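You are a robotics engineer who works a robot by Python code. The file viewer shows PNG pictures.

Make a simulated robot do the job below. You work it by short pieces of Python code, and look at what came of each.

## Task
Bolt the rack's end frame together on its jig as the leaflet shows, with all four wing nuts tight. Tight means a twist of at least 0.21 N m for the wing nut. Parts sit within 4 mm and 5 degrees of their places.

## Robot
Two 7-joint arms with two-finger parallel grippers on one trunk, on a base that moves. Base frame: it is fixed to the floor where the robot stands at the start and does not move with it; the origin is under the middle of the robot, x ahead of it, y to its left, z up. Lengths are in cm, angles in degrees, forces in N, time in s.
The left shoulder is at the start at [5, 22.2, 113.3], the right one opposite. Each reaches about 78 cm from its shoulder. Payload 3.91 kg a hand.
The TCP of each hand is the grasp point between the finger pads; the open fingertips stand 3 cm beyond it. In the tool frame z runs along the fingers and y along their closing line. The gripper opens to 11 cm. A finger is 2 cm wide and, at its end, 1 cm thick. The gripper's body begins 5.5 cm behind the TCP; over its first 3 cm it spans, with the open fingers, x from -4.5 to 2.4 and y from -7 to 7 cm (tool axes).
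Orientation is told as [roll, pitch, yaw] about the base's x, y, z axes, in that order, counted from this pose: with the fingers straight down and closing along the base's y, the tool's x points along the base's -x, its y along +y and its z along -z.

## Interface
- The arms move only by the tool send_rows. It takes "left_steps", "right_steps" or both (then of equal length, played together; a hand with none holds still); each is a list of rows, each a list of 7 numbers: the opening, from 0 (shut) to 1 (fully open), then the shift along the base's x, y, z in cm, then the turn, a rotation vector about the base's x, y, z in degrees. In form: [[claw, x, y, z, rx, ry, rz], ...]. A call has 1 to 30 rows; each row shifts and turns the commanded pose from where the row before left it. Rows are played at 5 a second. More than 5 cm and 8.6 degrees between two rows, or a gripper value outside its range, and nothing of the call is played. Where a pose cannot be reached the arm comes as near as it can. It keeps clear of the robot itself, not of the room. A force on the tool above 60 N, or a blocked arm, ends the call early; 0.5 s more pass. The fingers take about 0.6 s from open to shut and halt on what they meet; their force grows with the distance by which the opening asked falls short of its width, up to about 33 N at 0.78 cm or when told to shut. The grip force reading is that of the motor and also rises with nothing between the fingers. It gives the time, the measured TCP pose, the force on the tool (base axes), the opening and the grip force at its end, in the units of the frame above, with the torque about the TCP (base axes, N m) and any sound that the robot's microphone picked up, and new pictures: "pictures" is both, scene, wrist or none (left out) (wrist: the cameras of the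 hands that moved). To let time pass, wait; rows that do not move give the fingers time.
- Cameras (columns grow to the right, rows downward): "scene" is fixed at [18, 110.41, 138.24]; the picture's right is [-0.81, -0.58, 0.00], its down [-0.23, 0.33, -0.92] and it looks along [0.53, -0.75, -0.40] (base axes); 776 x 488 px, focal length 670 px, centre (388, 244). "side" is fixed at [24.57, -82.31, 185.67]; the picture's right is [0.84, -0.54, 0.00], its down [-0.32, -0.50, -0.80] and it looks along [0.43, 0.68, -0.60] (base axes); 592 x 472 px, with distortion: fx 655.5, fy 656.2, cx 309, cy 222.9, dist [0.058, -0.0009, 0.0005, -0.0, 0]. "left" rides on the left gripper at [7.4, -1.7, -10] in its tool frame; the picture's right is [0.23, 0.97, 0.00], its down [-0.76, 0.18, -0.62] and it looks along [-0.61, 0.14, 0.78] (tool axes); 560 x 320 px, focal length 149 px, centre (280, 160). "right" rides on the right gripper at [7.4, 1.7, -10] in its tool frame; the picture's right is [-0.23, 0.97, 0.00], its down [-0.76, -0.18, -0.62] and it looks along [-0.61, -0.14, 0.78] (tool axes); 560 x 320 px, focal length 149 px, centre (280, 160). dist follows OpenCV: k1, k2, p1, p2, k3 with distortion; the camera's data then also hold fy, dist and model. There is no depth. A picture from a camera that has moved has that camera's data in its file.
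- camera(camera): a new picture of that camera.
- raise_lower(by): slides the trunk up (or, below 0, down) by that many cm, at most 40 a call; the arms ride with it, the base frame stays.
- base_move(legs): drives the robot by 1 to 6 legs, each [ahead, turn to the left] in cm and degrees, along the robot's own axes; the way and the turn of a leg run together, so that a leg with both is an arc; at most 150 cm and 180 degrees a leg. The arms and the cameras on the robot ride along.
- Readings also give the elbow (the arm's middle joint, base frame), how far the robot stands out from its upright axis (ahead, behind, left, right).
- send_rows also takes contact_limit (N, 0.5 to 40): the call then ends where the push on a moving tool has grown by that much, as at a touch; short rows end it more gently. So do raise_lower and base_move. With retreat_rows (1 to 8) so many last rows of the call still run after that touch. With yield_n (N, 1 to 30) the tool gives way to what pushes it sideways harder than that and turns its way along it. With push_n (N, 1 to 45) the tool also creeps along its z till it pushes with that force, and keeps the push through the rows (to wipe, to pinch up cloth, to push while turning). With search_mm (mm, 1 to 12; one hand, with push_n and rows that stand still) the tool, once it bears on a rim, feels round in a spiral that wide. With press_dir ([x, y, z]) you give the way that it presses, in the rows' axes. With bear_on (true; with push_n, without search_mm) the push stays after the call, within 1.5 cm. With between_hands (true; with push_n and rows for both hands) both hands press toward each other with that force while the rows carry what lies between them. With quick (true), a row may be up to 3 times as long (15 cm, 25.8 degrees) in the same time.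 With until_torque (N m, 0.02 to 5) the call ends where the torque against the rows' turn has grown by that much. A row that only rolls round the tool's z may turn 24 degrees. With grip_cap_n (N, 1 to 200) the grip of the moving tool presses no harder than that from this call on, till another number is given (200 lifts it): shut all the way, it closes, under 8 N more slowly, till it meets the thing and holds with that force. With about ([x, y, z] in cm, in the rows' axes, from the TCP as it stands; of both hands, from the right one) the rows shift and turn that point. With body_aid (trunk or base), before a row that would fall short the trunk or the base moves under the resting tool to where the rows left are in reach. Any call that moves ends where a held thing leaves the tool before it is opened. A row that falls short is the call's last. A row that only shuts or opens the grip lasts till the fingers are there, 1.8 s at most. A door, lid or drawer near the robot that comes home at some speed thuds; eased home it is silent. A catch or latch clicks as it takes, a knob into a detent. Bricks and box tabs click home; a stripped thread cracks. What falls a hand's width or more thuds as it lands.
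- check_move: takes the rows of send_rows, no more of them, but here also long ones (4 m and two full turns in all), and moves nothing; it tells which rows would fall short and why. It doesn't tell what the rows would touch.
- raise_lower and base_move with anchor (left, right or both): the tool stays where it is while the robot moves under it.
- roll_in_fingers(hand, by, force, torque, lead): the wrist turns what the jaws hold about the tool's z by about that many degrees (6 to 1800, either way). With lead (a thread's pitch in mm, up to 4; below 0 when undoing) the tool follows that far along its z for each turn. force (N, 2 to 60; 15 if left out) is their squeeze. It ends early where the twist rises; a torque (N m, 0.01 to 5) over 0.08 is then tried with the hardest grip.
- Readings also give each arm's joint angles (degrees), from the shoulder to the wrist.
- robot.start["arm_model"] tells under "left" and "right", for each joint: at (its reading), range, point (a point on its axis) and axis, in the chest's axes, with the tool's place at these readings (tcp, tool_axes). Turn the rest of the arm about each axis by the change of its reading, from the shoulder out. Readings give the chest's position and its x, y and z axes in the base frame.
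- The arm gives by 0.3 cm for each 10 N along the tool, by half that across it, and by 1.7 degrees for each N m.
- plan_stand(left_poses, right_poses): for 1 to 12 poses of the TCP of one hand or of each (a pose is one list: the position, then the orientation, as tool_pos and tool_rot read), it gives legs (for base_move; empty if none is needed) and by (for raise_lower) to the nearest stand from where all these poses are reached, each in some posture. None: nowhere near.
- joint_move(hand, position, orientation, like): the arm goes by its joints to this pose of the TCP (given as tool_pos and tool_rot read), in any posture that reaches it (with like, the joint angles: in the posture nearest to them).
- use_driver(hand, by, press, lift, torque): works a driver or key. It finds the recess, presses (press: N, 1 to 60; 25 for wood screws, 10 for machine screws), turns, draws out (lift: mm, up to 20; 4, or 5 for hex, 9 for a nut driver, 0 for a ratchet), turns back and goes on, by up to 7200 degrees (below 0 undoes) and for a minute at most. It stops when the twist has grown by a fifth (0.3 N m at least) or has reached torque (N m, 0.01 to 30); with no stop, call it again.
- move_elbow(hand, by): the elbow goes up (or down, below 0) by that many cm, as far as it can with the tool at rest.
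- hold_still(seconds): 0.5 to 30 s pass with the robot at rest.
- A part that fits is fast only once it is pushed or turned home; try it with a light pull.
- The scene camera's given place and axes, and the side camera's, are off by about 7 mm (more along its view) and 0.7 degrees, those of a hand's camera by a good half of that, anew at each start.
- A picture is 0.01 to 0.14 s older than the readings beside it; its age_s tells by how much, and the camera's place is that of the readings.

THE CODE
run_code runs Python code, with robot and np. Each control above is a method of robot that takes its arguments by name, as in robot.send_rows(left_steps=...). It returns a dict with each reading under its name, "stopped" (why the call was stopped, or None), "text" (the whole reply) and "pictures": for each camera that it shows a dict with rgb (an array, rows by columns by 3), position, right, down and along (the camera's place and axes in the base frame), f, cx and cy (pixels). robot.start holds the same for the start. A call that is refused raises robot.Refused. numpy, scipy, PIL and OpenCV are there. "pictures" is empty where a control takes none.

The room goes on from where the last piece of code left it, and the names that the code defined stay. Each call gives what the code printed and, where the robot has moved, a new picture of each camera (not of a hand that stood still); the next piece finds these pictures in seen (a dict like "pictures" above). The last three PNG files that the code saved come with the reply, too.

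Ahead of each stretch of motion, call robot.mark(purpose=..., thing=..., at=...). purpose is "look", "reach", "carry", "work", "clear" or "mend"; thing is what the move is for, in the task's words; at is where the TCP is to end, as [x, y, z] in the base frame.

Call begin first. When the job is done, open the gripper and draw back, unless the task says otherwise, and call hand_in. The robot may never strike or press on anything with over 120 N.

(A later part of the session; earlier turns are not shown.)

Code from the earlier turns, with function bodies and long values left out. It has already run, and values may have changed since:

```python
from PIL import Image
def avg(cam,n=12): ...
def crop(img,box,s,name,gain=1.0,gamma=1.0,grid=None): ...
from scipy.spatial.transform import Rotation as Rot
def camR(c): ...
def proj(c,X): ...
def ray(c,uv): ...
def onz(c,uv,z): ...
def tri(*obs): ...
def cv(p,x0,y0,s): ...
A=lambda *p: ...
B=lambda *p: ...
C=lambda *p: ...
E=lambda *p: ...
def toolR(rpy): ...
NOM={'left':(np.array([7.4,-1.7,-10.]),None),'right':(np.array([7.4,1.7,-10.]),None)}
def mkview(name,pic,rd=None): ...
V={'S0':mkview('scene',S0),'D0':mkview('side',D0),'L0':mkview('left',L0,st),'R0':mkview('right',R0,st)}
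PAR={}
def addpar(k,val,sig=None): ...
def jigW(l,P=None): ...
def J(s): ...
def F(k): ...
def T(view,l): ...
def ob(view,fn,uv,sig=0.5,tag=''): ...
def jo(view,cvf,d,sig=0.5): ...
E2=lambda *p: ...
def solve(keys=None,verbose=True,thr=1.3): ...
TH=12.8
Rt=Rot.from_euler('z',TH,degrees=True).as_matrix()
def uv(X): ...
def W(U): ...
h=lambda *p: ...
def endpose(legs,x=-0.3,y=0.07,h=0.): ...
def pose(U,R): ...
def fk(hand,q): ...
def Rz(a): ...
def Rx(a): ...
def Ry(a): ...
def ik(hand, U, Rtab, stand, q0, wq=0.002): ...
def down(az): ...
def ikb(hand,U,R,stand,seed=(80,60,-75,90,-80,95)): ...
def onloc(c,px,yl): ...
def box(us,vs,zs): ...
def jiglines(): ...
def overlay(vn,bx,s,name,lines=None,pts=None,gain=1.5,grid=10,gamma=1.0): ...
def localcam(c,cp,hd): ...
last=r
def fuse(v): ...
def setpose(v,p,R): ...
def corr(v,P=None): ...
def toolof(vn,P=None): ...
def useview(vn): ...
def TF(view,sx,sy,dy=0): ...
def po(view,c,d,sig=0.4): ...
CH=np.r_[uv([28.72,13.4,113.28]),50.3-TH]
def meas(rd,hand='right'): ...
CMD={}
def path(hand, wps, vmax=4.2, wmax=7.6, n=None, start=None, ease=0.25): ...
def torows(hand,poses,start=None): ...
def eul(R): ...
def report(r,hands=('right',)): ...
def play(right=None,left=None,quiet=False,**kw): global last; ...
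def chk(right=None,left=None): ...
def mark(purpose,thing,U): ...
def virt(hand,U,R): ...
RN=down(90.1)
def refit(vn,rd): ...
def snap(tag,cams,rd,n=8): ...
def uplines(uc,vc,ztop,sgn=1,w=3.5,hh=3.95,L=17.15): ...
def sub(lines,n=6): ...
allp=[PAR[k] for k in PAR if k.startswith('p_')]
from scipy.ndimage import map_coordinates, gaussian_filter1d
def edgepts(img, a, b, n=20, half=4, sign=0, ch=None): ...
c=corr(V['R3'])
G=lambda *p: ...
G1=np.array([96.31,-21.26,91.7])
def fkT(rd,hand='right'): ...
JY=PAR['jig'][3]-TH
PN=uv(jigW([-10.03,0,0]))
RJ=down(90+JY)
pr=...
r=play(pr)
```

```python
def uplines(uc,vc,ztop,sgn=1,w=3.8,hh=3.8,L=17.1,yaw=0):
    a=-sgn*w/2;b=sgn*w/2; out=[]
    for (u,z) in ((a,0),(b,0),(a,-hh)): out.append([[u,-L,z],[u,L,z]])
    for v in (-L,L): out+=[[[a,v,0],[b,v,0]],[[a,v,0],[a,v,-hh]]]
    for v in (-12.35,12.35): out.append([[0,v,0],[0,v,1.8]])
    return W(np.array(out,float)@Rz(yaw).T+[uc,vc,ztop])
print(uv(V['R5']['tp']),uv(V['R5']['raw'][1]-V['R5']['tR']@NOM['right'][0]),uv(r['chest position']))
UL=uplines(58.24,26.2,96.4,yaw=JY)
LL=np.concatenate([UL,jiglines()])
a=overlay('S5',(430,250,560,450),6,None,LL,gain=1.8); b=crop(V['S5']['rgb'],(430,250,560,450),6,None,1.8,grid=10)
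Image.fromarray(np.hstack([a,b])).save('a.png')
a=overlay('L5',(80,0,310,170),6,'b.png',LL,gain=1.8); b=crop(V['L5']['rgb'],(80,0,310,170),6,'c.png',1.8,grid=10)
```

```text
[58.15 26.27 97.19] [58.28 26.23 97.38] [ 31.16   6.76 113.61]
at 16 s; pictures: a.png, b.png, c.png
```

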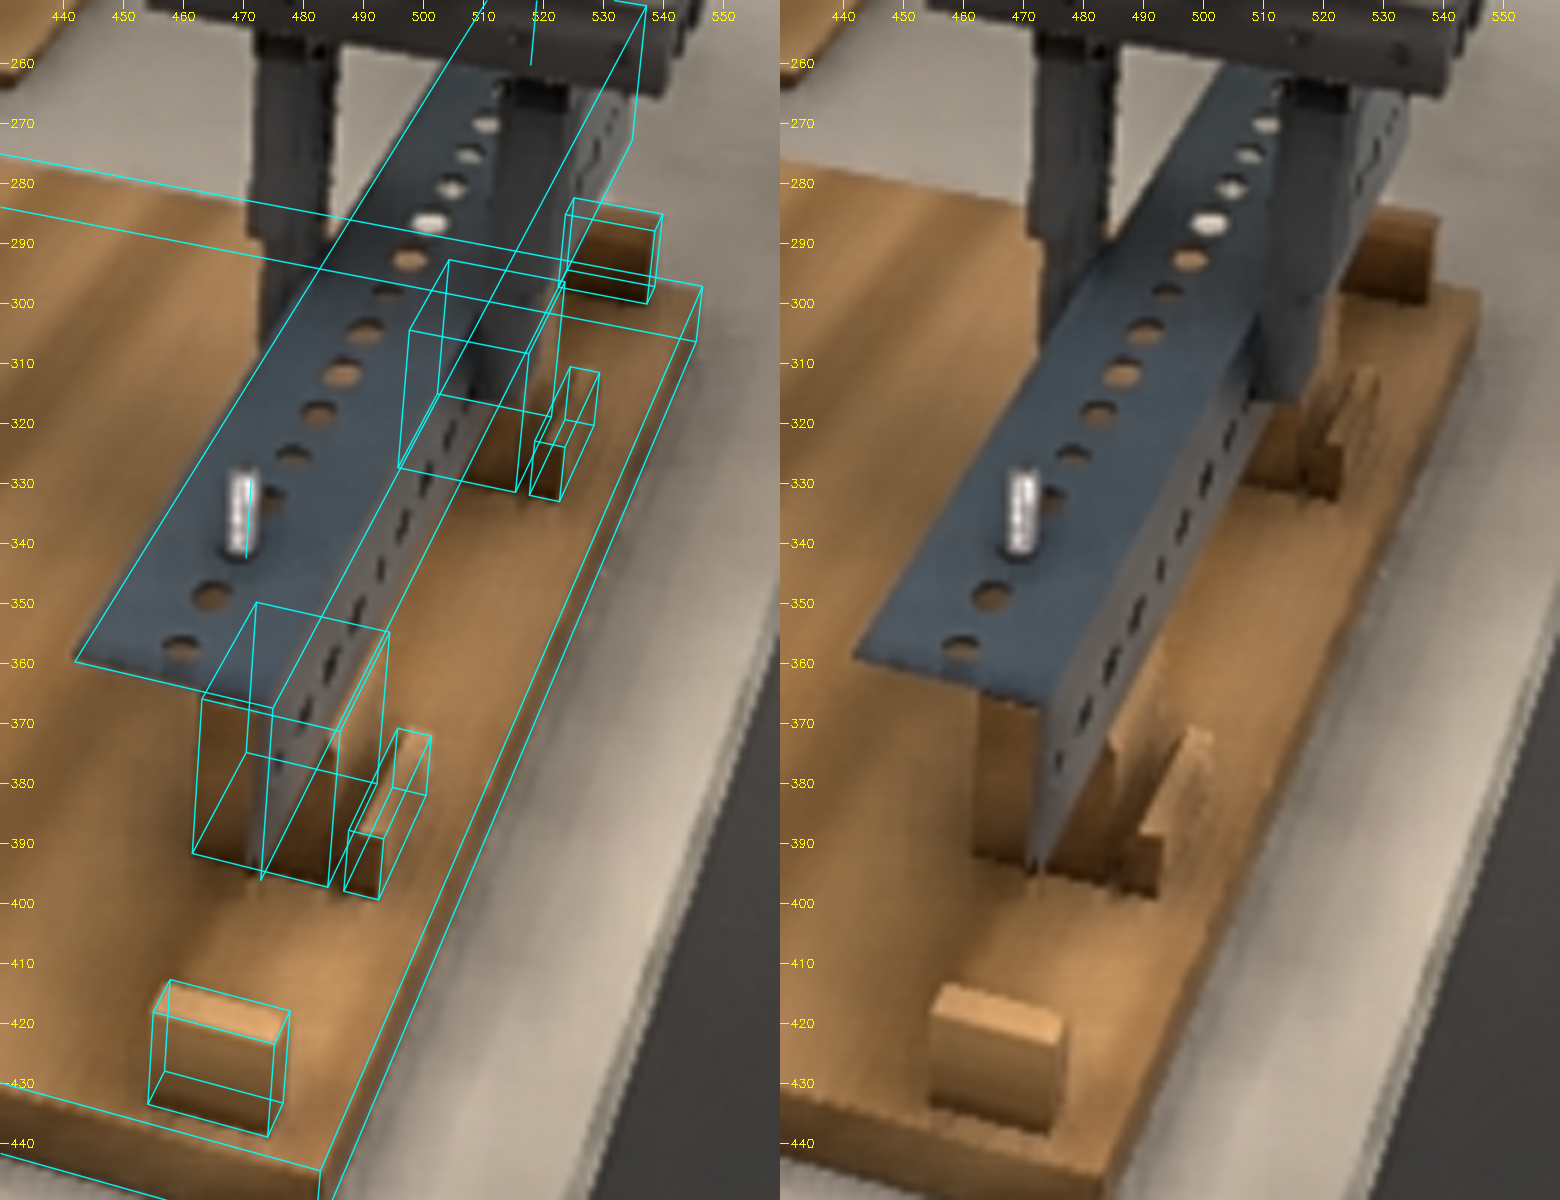

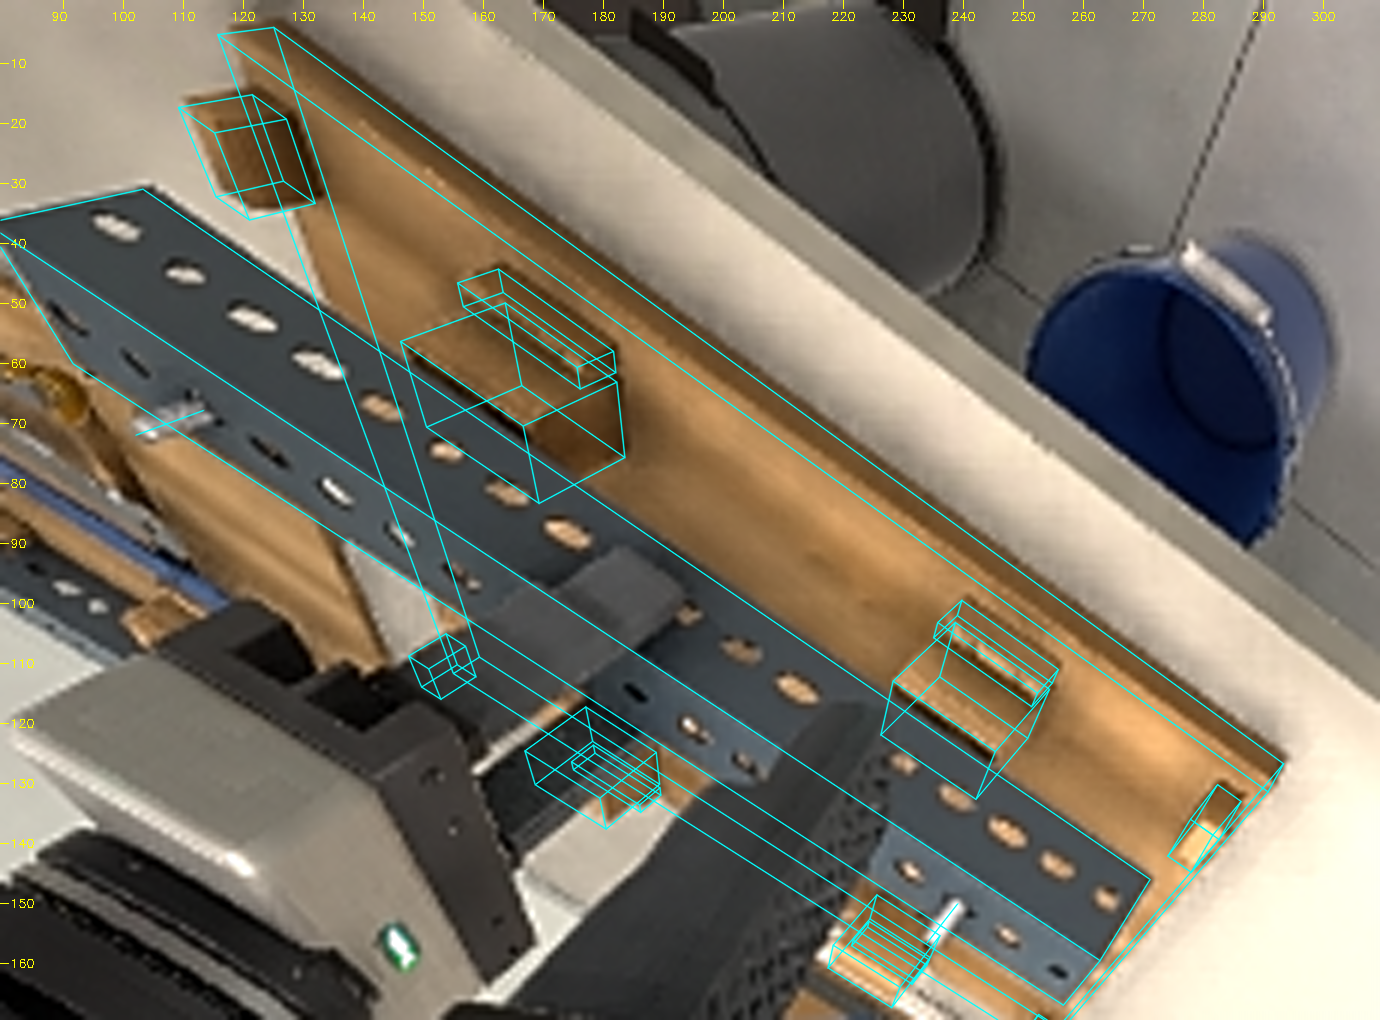

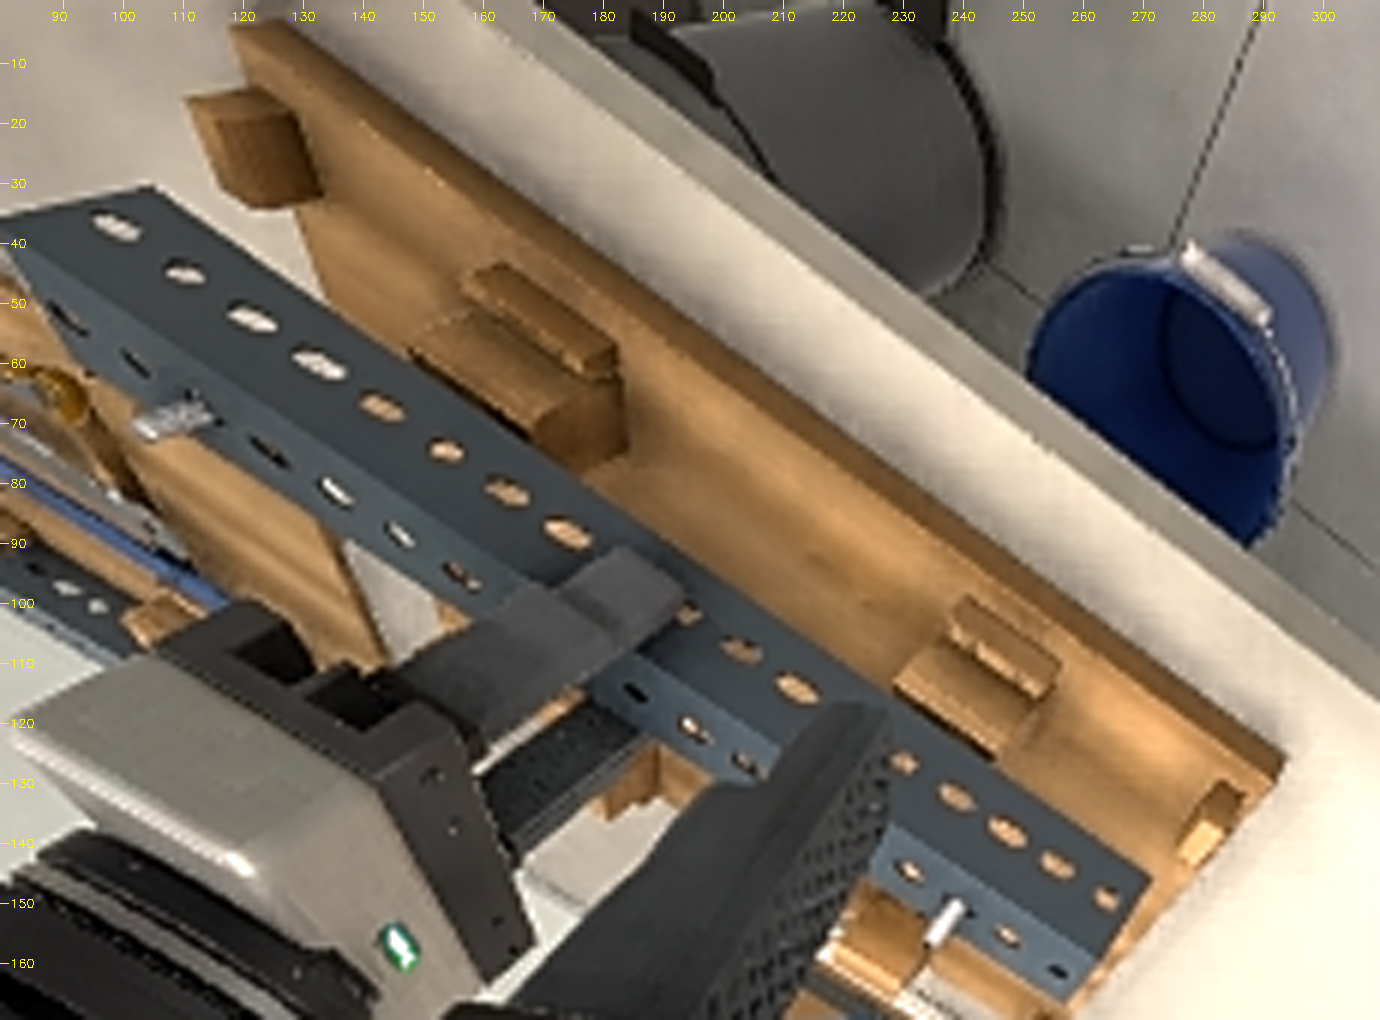

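```python
HIST=[]
def refit(vn,rd,cmd=None):
    v=V[vn]; h_=v['name']
    if 'raw' not in v: fuse(v)
    v['w']=rd[h_+'_grip_width']; v['rd']={k:rd[k] for k in rd if k!='pictures'}; v['cmd']=[np.array(CMD[h_][0]),CMD[h_][1].copy()]
    v['m']=(uv(v['tp']),Rt.T@v['tR'])
    print(vn,'read-cmd',v['m'][0]-v['cmd'][0],Rot.from_matrix(v['m'][1]@v['cmd'][1].T).as_rotvec(degrees=True))
F0=np.array(r['right_wrist_force'])
T1=np.array([58.15,26.16,92.55])
r=play(path('right',[([58.15,26.16,96.6],RJ,0),(T1,RJ,0)],vmax=0.6),contact_limit=7)
snap('6',['right','scene','left'],r,6)
UL=uplines(58.24,26.18,91.87,yaw=JY)
LL=np.concatenate([UL,jiglines()])
a=overlay('S6',(430,260,560,460),6,None,LL,gain=1.8); b=crop(V['S6']['rgb'],(430,260,560,460),6,None,1.8,grid=10)
Image.fromarray(np.hstack([a,b])).save('a.png')
a=overlay('L6',(80,0,310,170),6,'b.png',UL,gain=1.8)
```

```text
right t 18.4 pos [58.14 26.24 92.6 ] cmd [58.15 26.16 92.55] fk [58.04 26.21 92.39] dR [-0.2   0.    0.07] 
   F [-0.35 -0.64 -0.9 ] M [-0.07  0.02 -0.04] w 3.76 gf 33.1 q [90.1, 18.5, -93.8, 113.4, -91.3, 86.6, 42.6] elb [ 76.   4. 113.] trunk [-37.5, 10.8]
   right joints allow a turn about the tool's z of : [130.0, -210.0]
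R6 read-cmd [-0.01  0.04  0.01] [-0.22  0.02  0.04]
L6 read-cmd [ 0.1  -0.05  0.1 ] [ 0.2   0.08 -0.17]
at 18 s; pictures: scene, right, side, a.png, b.png
```

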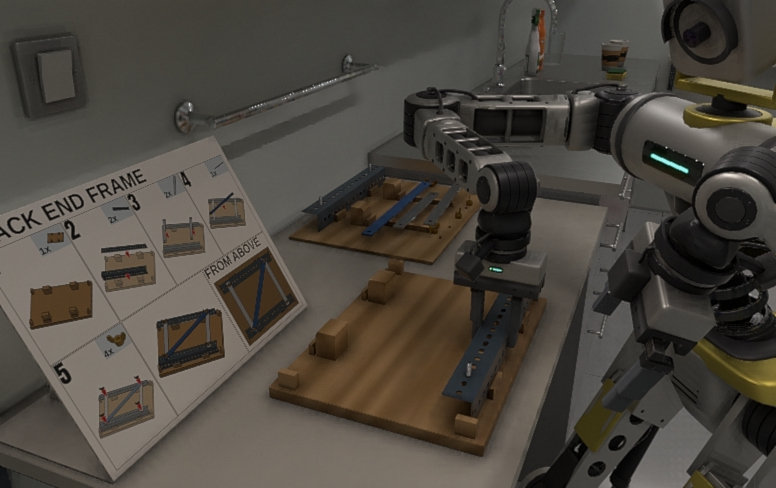

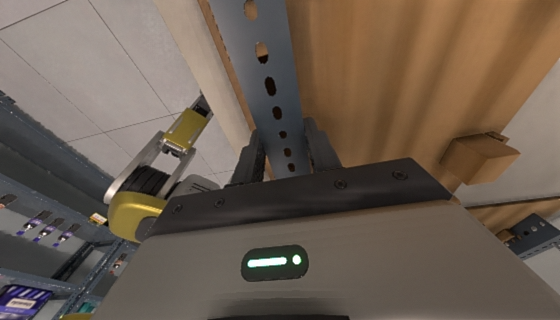

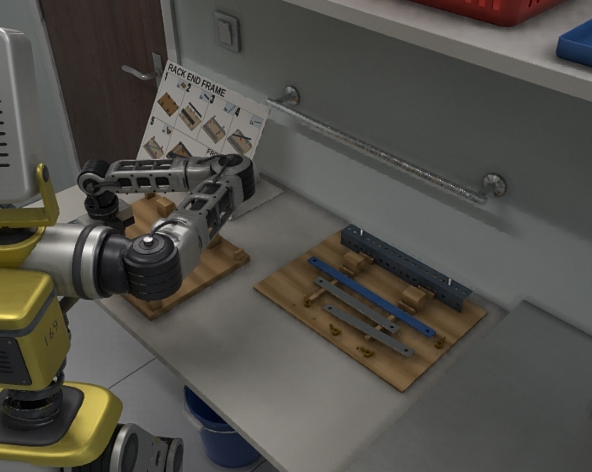

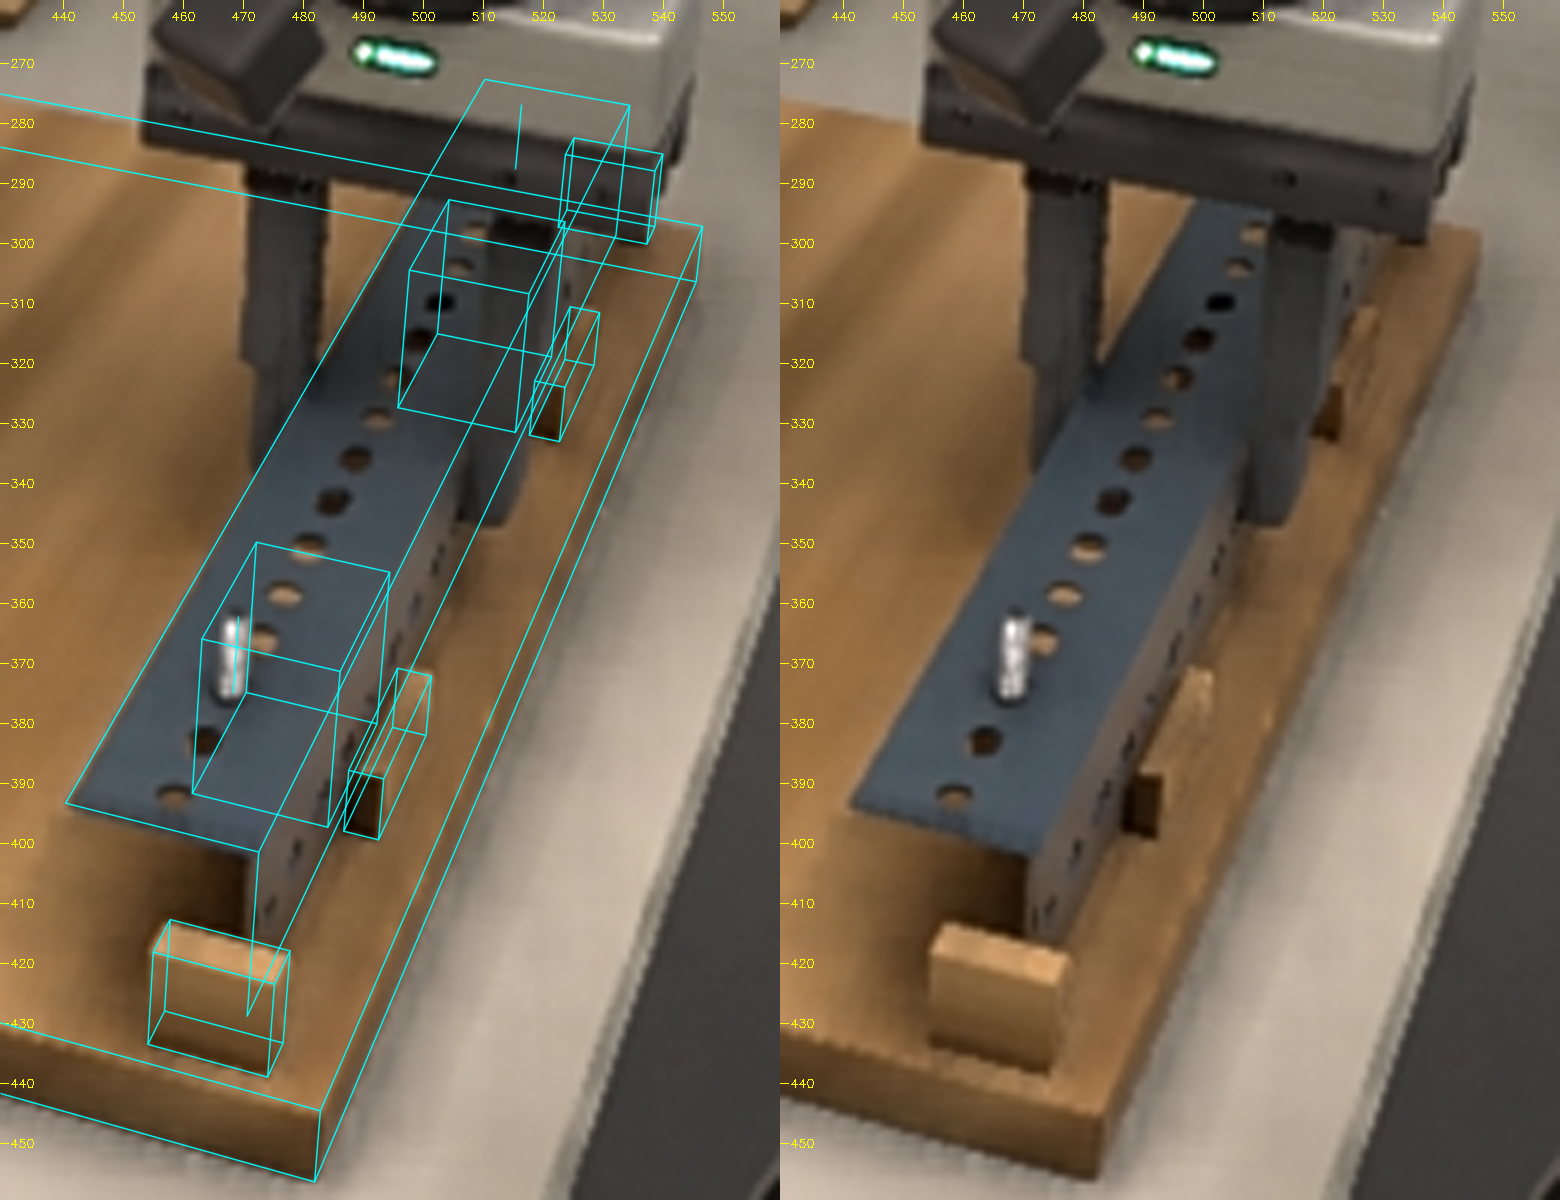

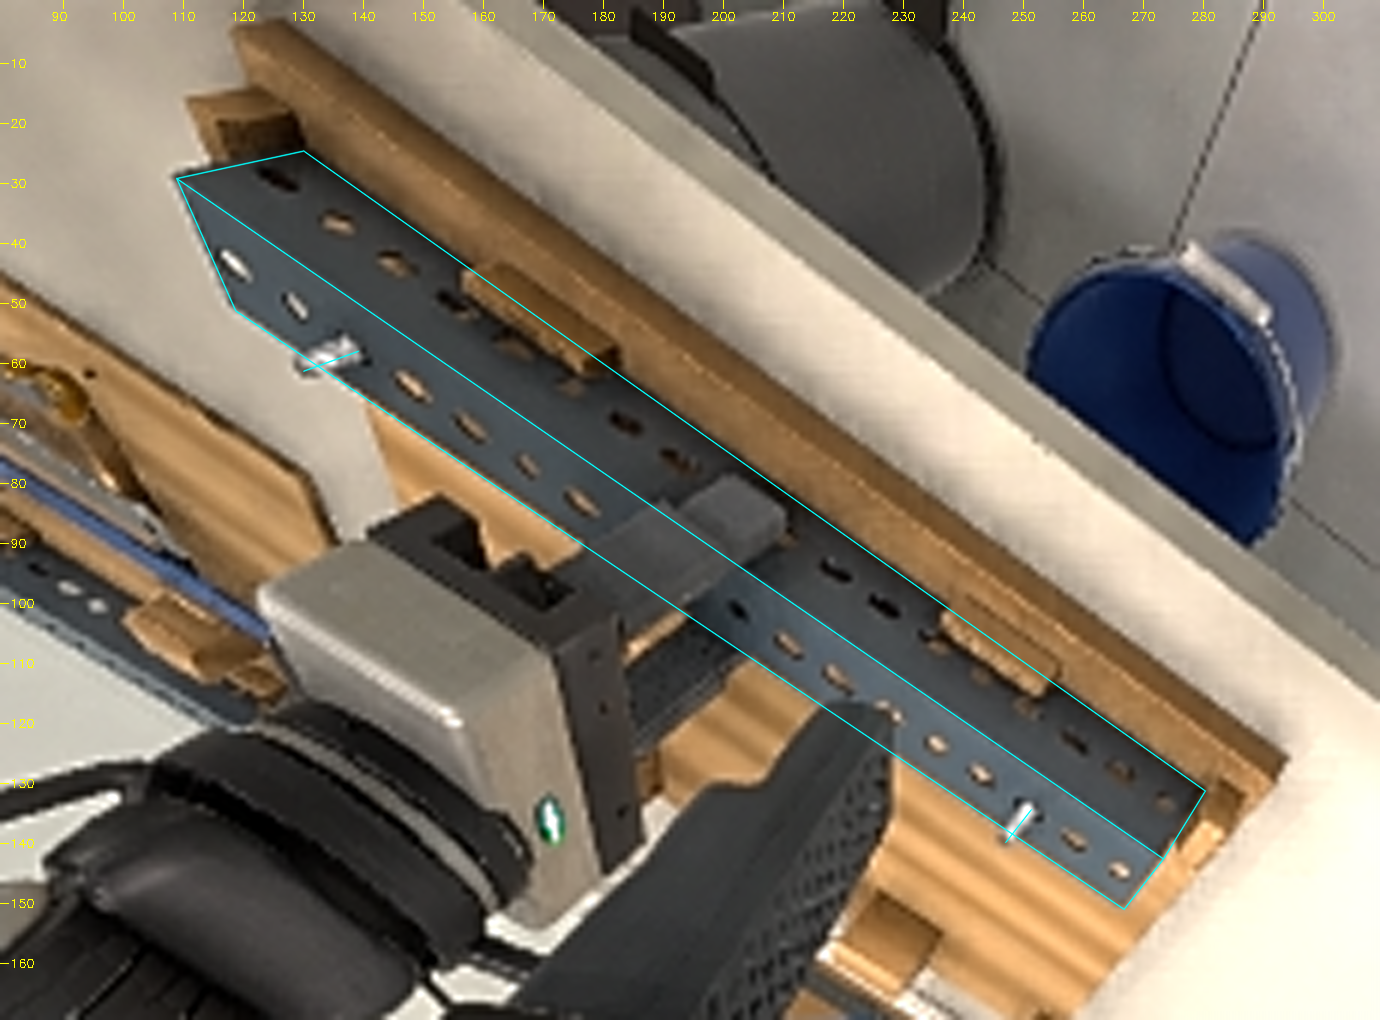

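```python
def lean(az,ph): return Rz(az+90)@Rx(-ph)@down(-90)
RF=lean(-89.9,52)
p0=CMD['right'][0].copy()
rel=[(p0,RJ,0.4),(p0,RJ,0.48)]
PRE=np.array([103.25,-19.9,94.9])
st_=[p0,RJ,0.48]
pr=path('right',[(p0+[0,0,4.2],RJ,0.48),([66,19,100],lean(62,0),0.48),([83,1,101],lean(0,17),0.48),([96,-15.5,97],lean(-68,45),0.48),(PRE,RF,0.48)],start=st_,wmax=8.2,n=30)
print(np.array([p[0] for p in pr]).T); print(np.linalg.norm(np.array(torows('right',pr))[:,4:],axis=1))
q=np.array(last['right_joint angles'])
for U,R,_ in pr[::2]+[pr[-1]]:
    q,e,pp=ik('right',U,R,CH,q); print(q.round(0),round(e,2),pp[3].round(0),pp[5].round(0))
chk(pr)
```

```text
[[ 58.15  58.15  58.15  58.29  59.46  61.92  64.91  67.29  69.6   71.92  74.22  76.47  78.63  80.68  82.57  84.26  85.76  87.12  88.4   89.67  90.97  92.38
   93.95  95.74  97.69  99.58 101.17 102.33 103.02 103.25]
 [ 26.16  26.16  26.16  26.04  25.    22.79  20.04  17.73  15.44  13.07  10.68   8.29   5.94   3.67   1.51  -0.55  -2.54  -4.49  -6.39  -8.25 -10.07 -11.84
  -13.58 -15.28 -16.76 -17.92 -18.8  -19.41 -19.78 -19.9 ]
 [ 92.9   93.95  95.68  97.29  98.33  99.25  99.86 100.14 100.36 100.54 100.7  100.82 100.92 100.97 101.   100.95 100.76 100.43 100.    99.49  98.91  98.3
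   97.69  97.08  96.5   95.95  95.5   95.17  94.97  94.9 ]]
[0.   0.   0.   2.64 6.07 7.41 8.18 8.12 8.2  8.2  8.2  8.2  8.2  8.2  8.2  8.09 8.2  8.2  8.2  8.2  8.2  8.2  8.2  8.19 7.33 6.03 4.68 3.34 2.   0.65]
[ 91.  19. -93. 114. -91.  87.  42.] 0.0 [ 76.   4. 113.] [ 58.  26. 112.]
[ 93.  19. -90. 114. -87.  89.  42.] 0.0 [ 76.   3. 115.] [ 58.  26. 115.]
[ 96.  22. -88. 115. -83.  91.  49.] 0.0 [ 77.   2. 116.] [ 59.  25. 117.]
[ 98.  37. -87. 120. -81.  93.  55.] 0.0 [ 78.  -6. 117.] [ 65.  20. 119.]
[ 99.  49. -88. 124. -83.  94.  63.] 0.0 [ 78. -12. 117.] [ 69.  15. 119.]
[100.  62. -88. 127. -88.  95.  68.] 0.0 [ 76. -18. 116.] [ 72.  10. 120.]
[101.  72. -88. 127. -93.  96.  73.] 0.0 [ 74. -23. 115.] [ 75.   5. 119.]
[101.  80. -89. 125. -98.  96.  79.] 0.0 [ 72. -27. 115.] [ 77.   1. 119.]
[ 100.   82.  -90.  122. -106.  100.   87.] 0.0 [ 71. -28. 114.] [ 79.  -0. 118.]
[  98.   83.  -92.  118. -114.  104.   96.] 0.0 [ 71. -28. 114.] [ 81.  -1. 117.]
[  96.   82.  -94.  112. -121.  106.  105.] 0.0 [ 71. -27. 114.] [ 84.  -2. 114.]
[  94.   80.  -97.  102. -127.  108.  114.] 0.0 [ 72. -26. 114.] [ 88.  -2. 112.]
[  91.   73.  -98.   85. -129.  108.  119.] 0.0 [ 74. -24. 113.] [ 94.  -3. 109.]
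[  88.   65.  -99.   64. -129.  106.  118.] 0.0 [ 76. -20. 113.] [100.  -4. 108.]
[  87.   58. -100.   50. -129.  104.  116.] 0.0 [ 77. -17. 112.] [103.  -5. 107.]
[  86.   57. -100.   47. -129.  104.  116.] 0.0 [ 77. -16. 112.] [103.  -5. 107.]
30 every row is in reach
at 18 s; pictures: scene, side
```

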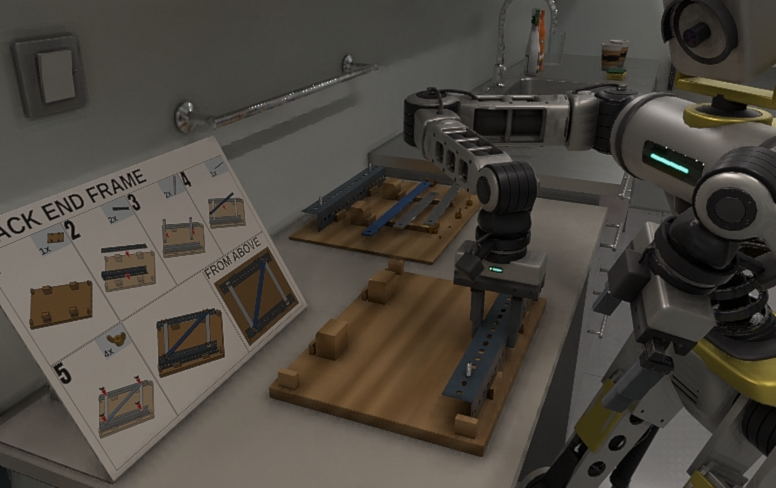

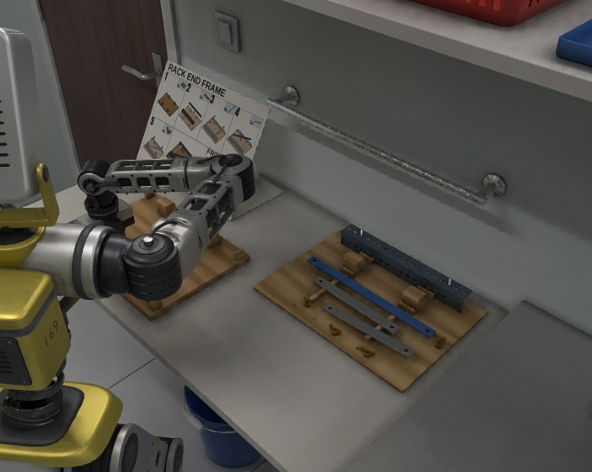

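```python
PRE=np.array([103.25,-19.9,94.5])
pr=path('right',[(p0+[0,0,4.2],RJ,0.48),([66,19,100],lean(62,0),0.48),([83,1,100],lean(0,17),0.48),([96,-15.5,96],lean(-70,47),0.48),(PRE,RF,0.48)],start=st_,wmax=8.2,n=30)
def railgap(U,R):
    g=[]
    for l,rad in (([0,0,-19],5.5),([8.3,1.9,-11.3],2.8),([0,0,-13.5],4.2),([2,5.3,-10],.5),([2,-5.3,-10],.5)):
        p=U+R@np.array(l,float); g.append(np.hypot(p[0]-103.4,p[2]-114.4)-rad-1.0)
    return min(g)
print([round(railgap(U,R),1) for U,R,_ in pr[-10:]])
mark('clear','upright (first, in the jig)',p0)
r=play(rel,quiet=True)
mark('reach','upright (far one on the tray)',PRE)
r=play(pr)
snap('7',['right','scene','left','side'],r)
UL=uplines(103.34,-21.27,90.8,yaw=0.1)
overlay('R7',(130,0,450,200),5,'a.png',UL,allp,gain=1.8)
crop(V['S7']['rgb'],(240,40,500,260),6,'b.png',1.8,grid=10)
```

```text
[np.float64(9.8), np.float64(9.3), np.float64(8.7), np.float64(7.8), np.float64(5.4), np.float64(3.1), np.float64(1.9), np.float64(1.5), np.float64(1.6), np.float64(1.7)]
right t 25.9 pos [103.29 -19.71  94.34] cmd [103.25 -19.9   94.5 ] fk [103.07 -19.74  94.13] dR [0.2 0.  0.1] 
   F [-0.04 -0.2   0.  ] M [0.04 0.   0.  ] w 5.26 gf 0.0 q [84.3, 57.2, -97.6, 47.7, -129.8, 103.7, 116.4] elb [ 77. -16. 111.] trunk [-37.5, 10.8]
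   right joints allow a turn about the tool's z of : [60.0, -290.0]
R7 read-cmd [-0.01  0.21 -0.17] [ 0.15 -0.02  0.07]
L7 read-cmd [ 0.11 -0.05  0.1 ] [ 0.22  0.03 -0.12]
at 26 s; pictures: scene, right, side, a.png, b.png
```

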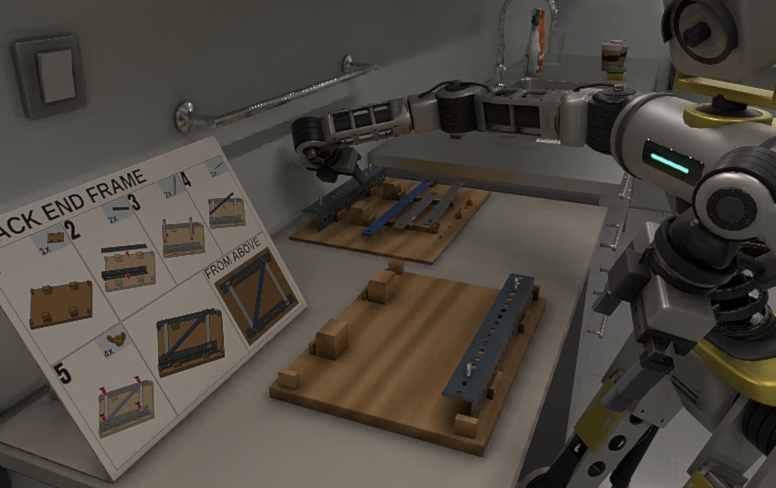

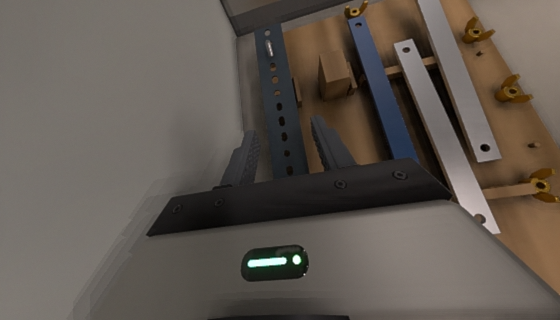

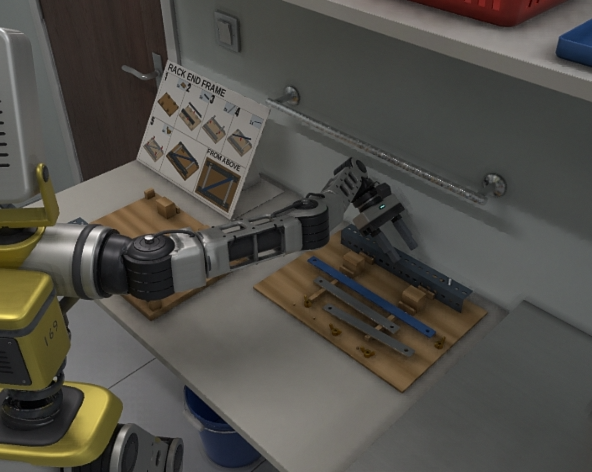

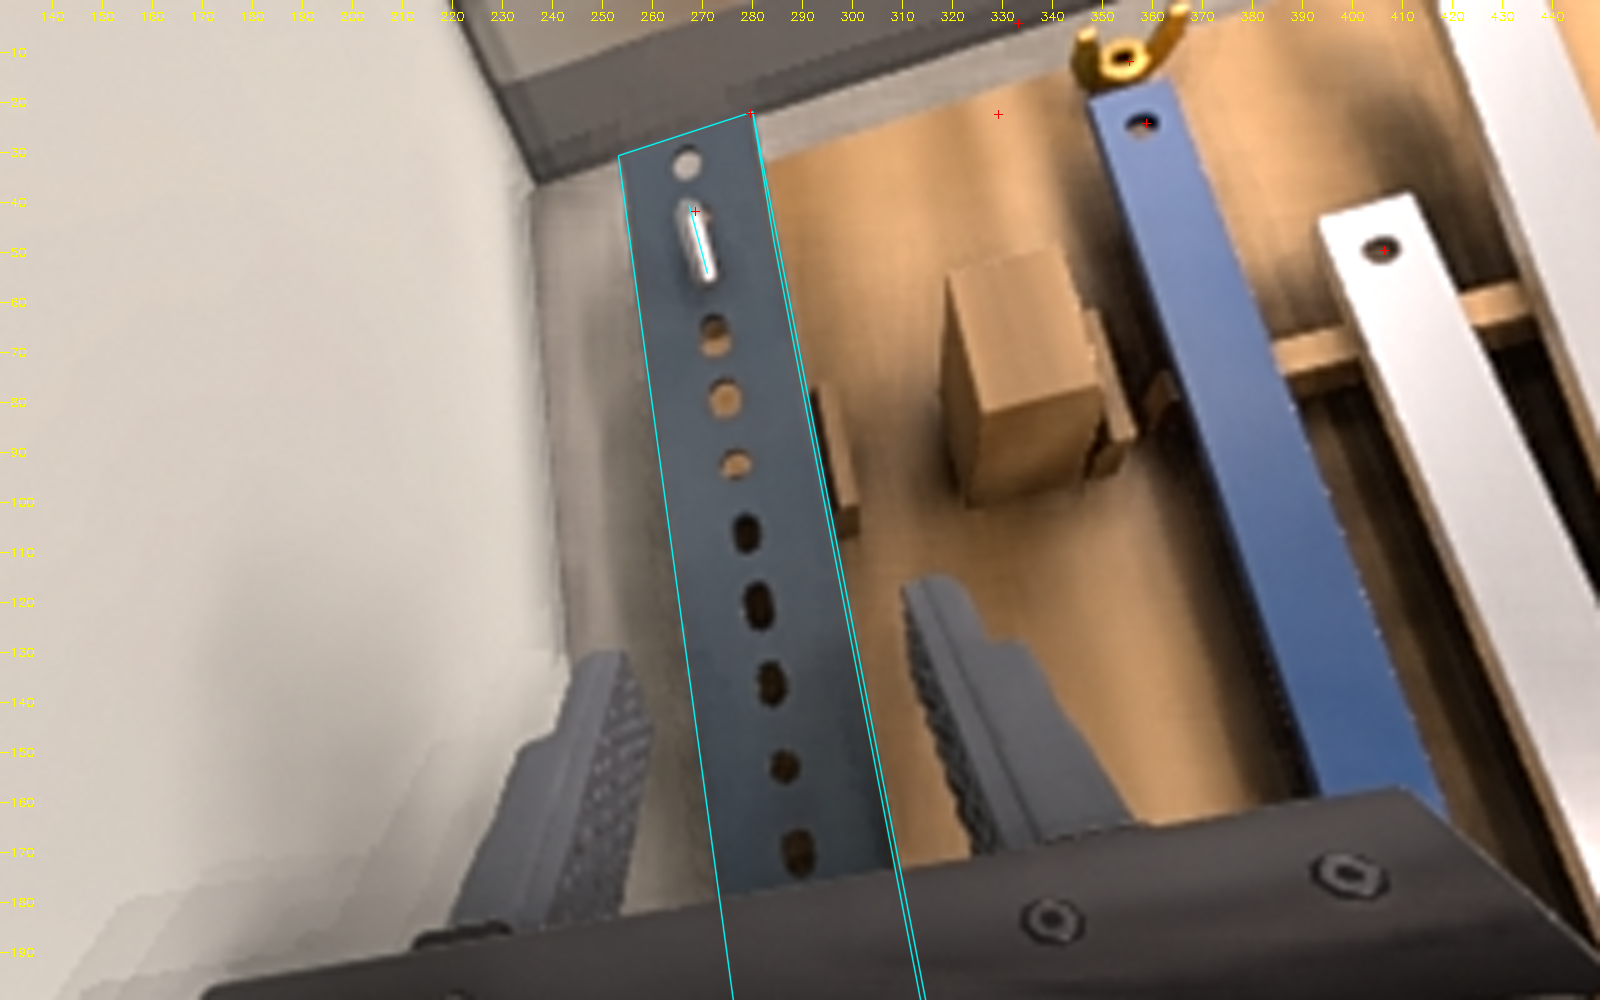

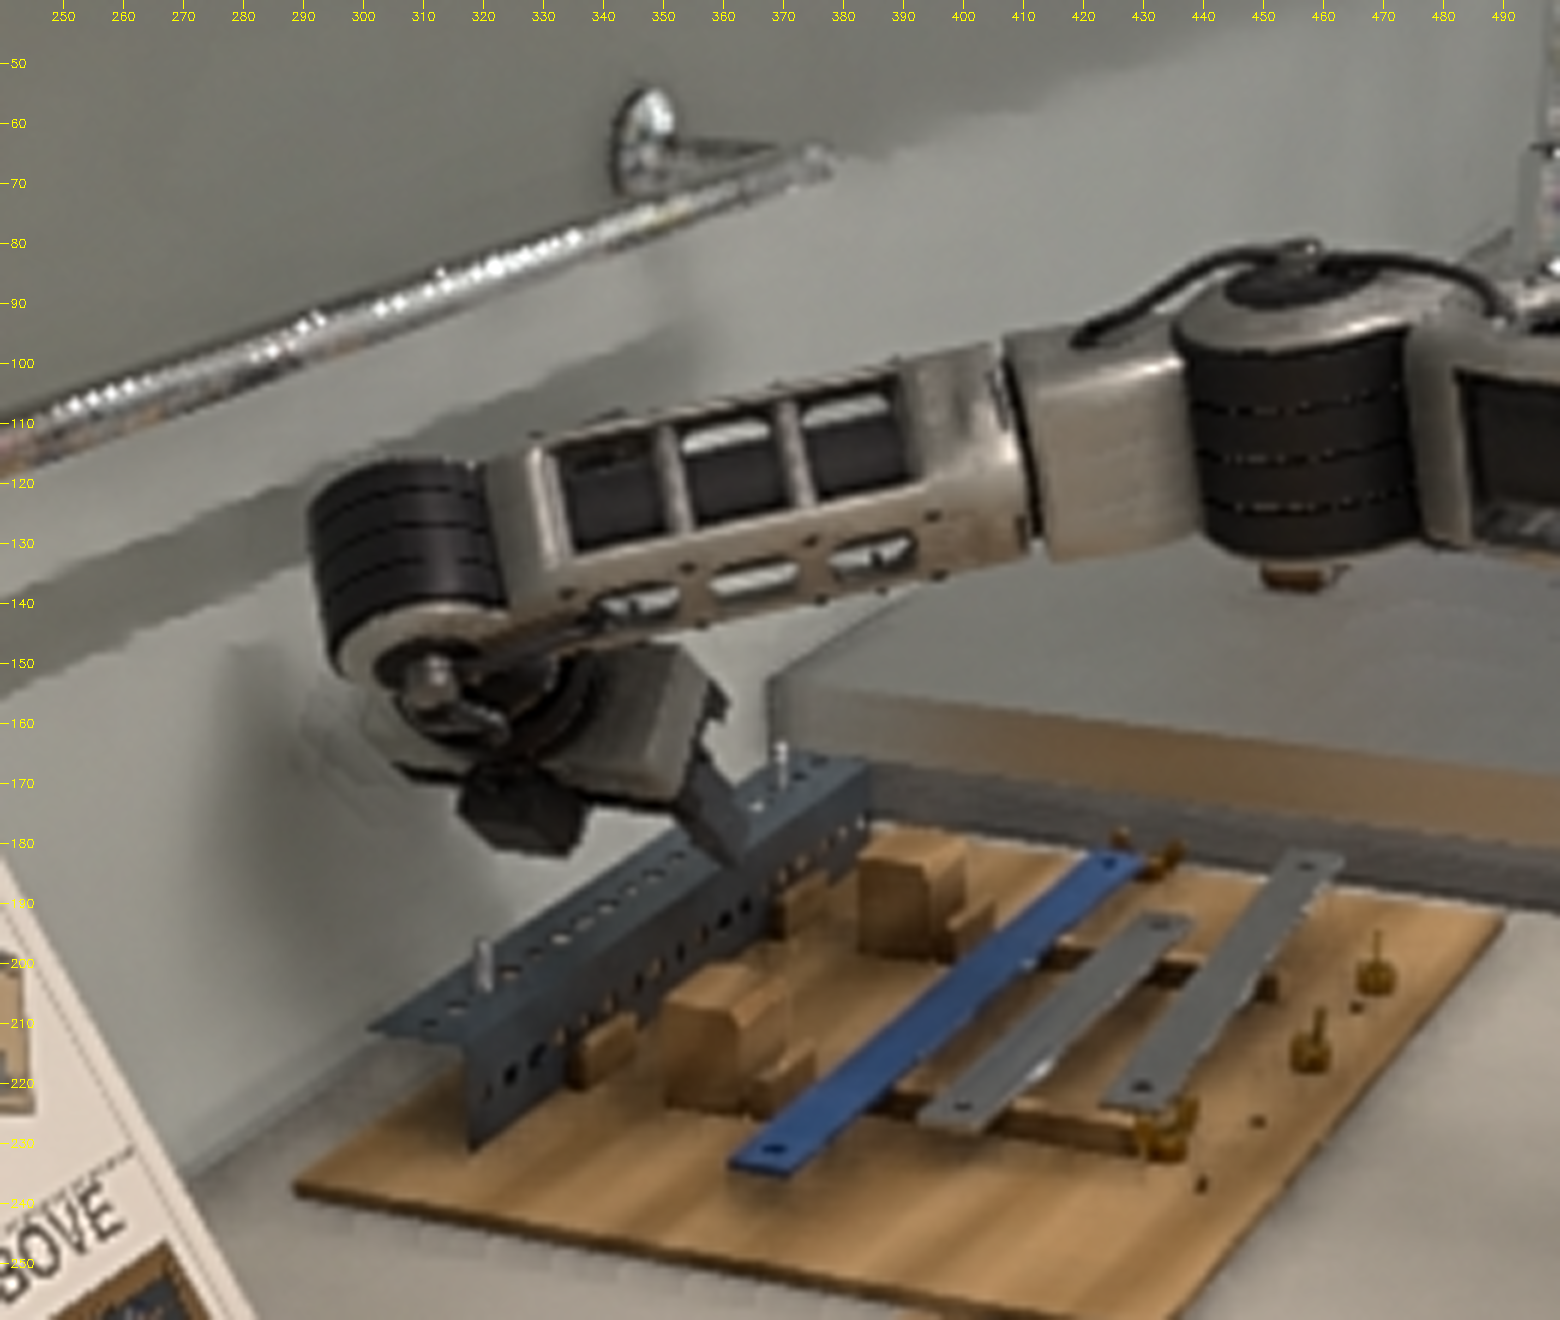

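```python
cS=corr(V['S0'])
def onu(c,px,u):
    d=uv(ray(c,px)); o=uv(c['position']); return o+d*(u-o[0])/d[0]
for u in (101,101.5,102): print(onu(cS,cv((572,856),240,40,6),u),onu(cS,cv((470,842),240,40,6),206.5-u))
p,R=V['R7']['m']
for l in ([-4.5,1.8,-5.5],[-4.5,-1.8,-5.5],[-4.5,1.8,-7],[-4.5,1.8,-11],[-4.5,-1.8,-11]): print(l,p+R@np.array(l),(proj(cS,W(p+R@np.array(l)))[0]-[240,40]+.5)*6)
crop(V['R7']['rgb'],(320,0,560,240),6,'a.png',1.6,grid=10)
```

```text
[101.   -11.13  95.17] [105.5  -12.26  94.73]
[101.5  -12.1   94.81] [105.   -11.35  95.07]
[102.   -13.07  94.45] [104.5  -10.44  95.41]
[-4.5, 1.8, -5.5] [101.42 -12.59  94.18] [580.85 869.72]
[-4.5, -1.8, -5.5] [105.02 -12.58  94.19] [487.07 856.24]
[-4.5, 1.8, -7] [101.42 -11.41  95.11] [564.62 853.81]
[-4.5, 1.8, -11] [101.41  -8.26  97.58] [519.68 809.77]
[-4.5, -1.8, -11] [105.01  -8.25  97.58] [422.95 796.35]
at 26 s; pictures: a.png
```

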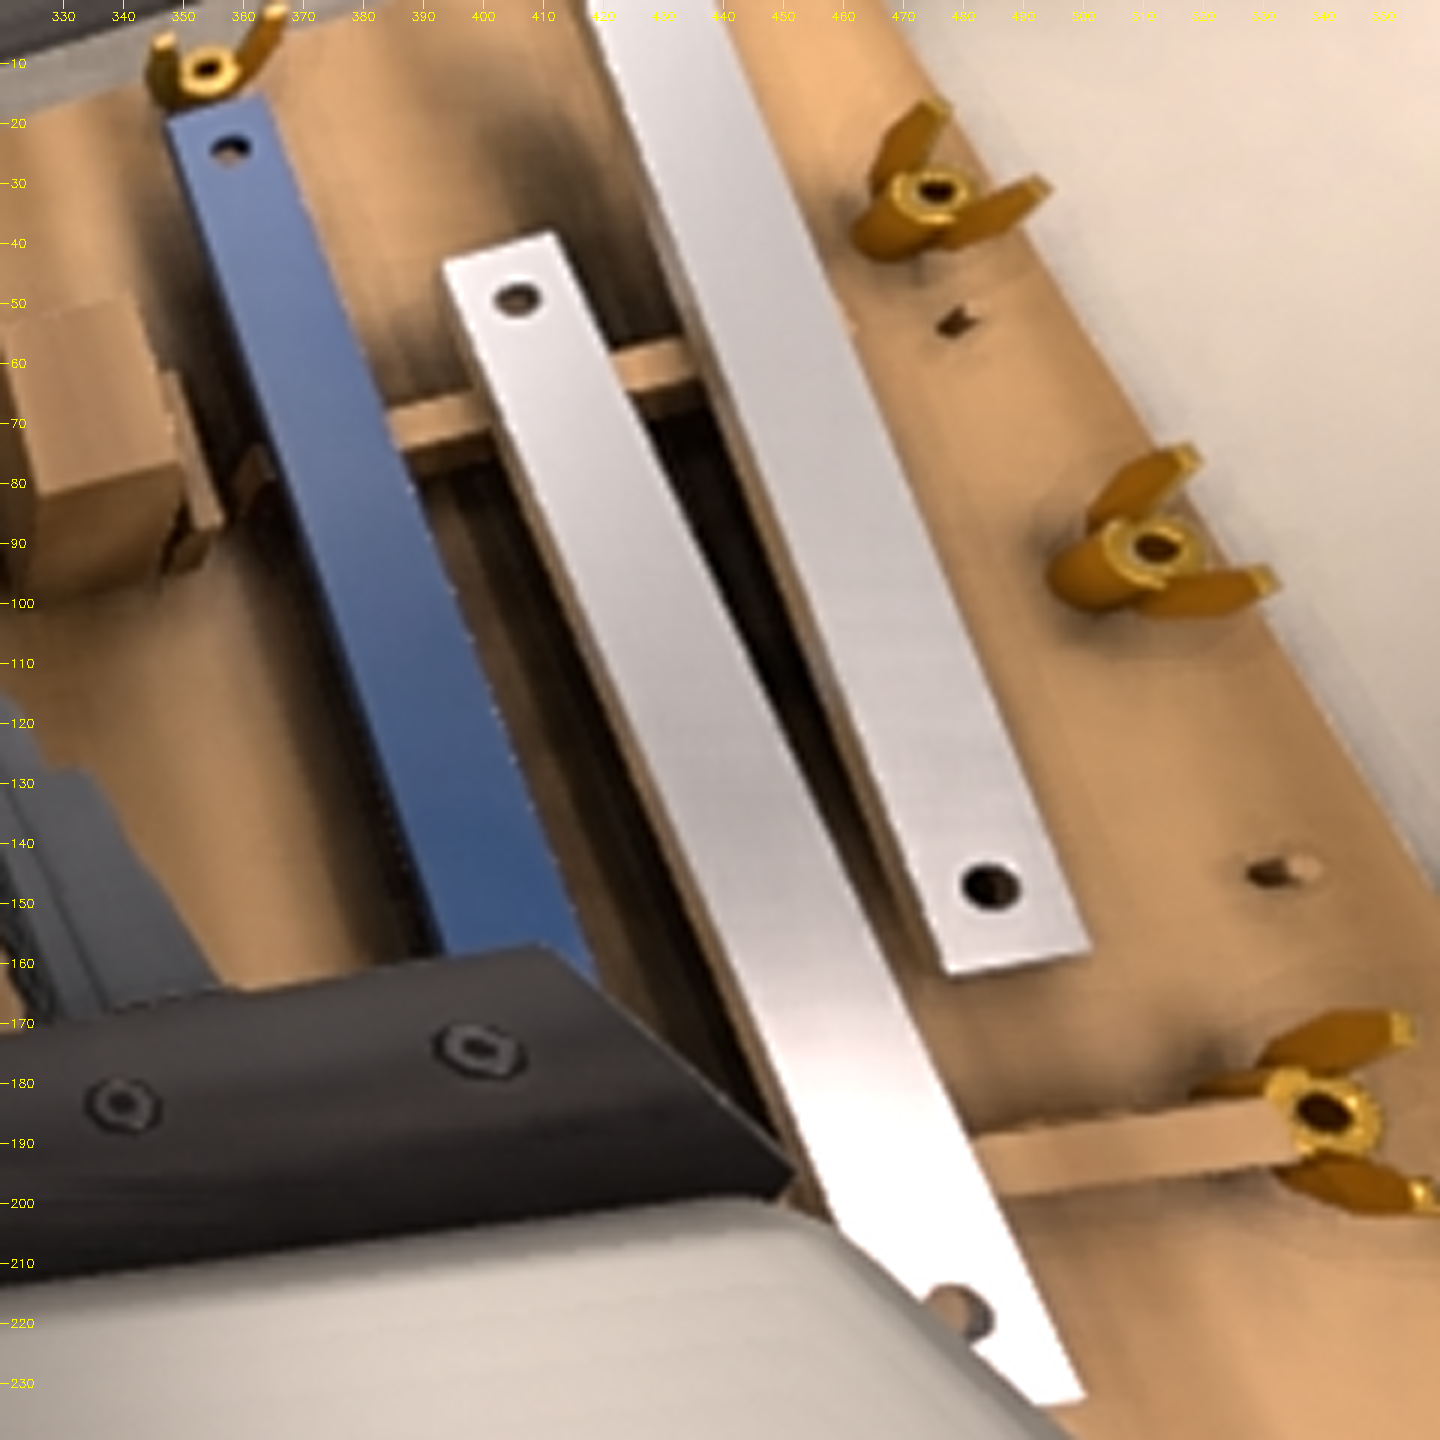

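```python
G2=np.array([103.33,-20.07,91.6])
mark('reach','upright (far one on the tray)',G2)
r=play(path('right',[(G2,RF,0.48)],vmax=1.2),contact_limit=6)
if not r['stopped']:
    r=play([(G2,RF,0.25),(G2,RF,0.0),(G2,RF,0.0)])
snap('8',['right','scene','side'],r,4)
overlay('R8',(130,0,450,200),5,'a.png',UL,allp,gain=1.8)
```

```text
right t 27.6 pos [103.4  -19.8   91.55] cmd [103.33 -20.07  91.6 ] fk [103.26 -19.9   91.26] dR [0.2 0.  0.1] 
   F [-0.14  0.75 -0.6 ] M [-0.01 -0.01  0.02] w 5.26 gf 0.0 q [80.5, 55.3, -97.5, 44.1, -128.8, 100.0, 117.5] elb [ 77. -15. 110.] trunk [-37.5, 10.8]
   right joints allow a turn about the tool's z of : [50.0, -290.0]
right t 28.5 pos [103.4  -19.8   91.56] cmd [103.33 -20.07  91.6 ] fk [103.26 -19.9   91.26] dR [0.2 0.  0.1] 
   F [ 0.01 -0.41  0.1 ] M [-0.    0.03 -0.01] w 3.78 gf 32.8 q [80.5, 55.3, -97.5, 44.1, -128.8, 100.0, 117.4] elb [ 77. -15. 110.] trunk [-37.5, 10.8]
   left_mean force : [0.33, -0.19, -0.04]
   right_mean force : [0.04, 0.14, 0.1]
   right joints allow a turn about the tool's z of : [50.0, -290.0]
R8 read-cmd [ 0.02  0.2  -0.08] [0.1  0.05 0.08]
at 29 s; pictures: scene, right, side, a.png
```

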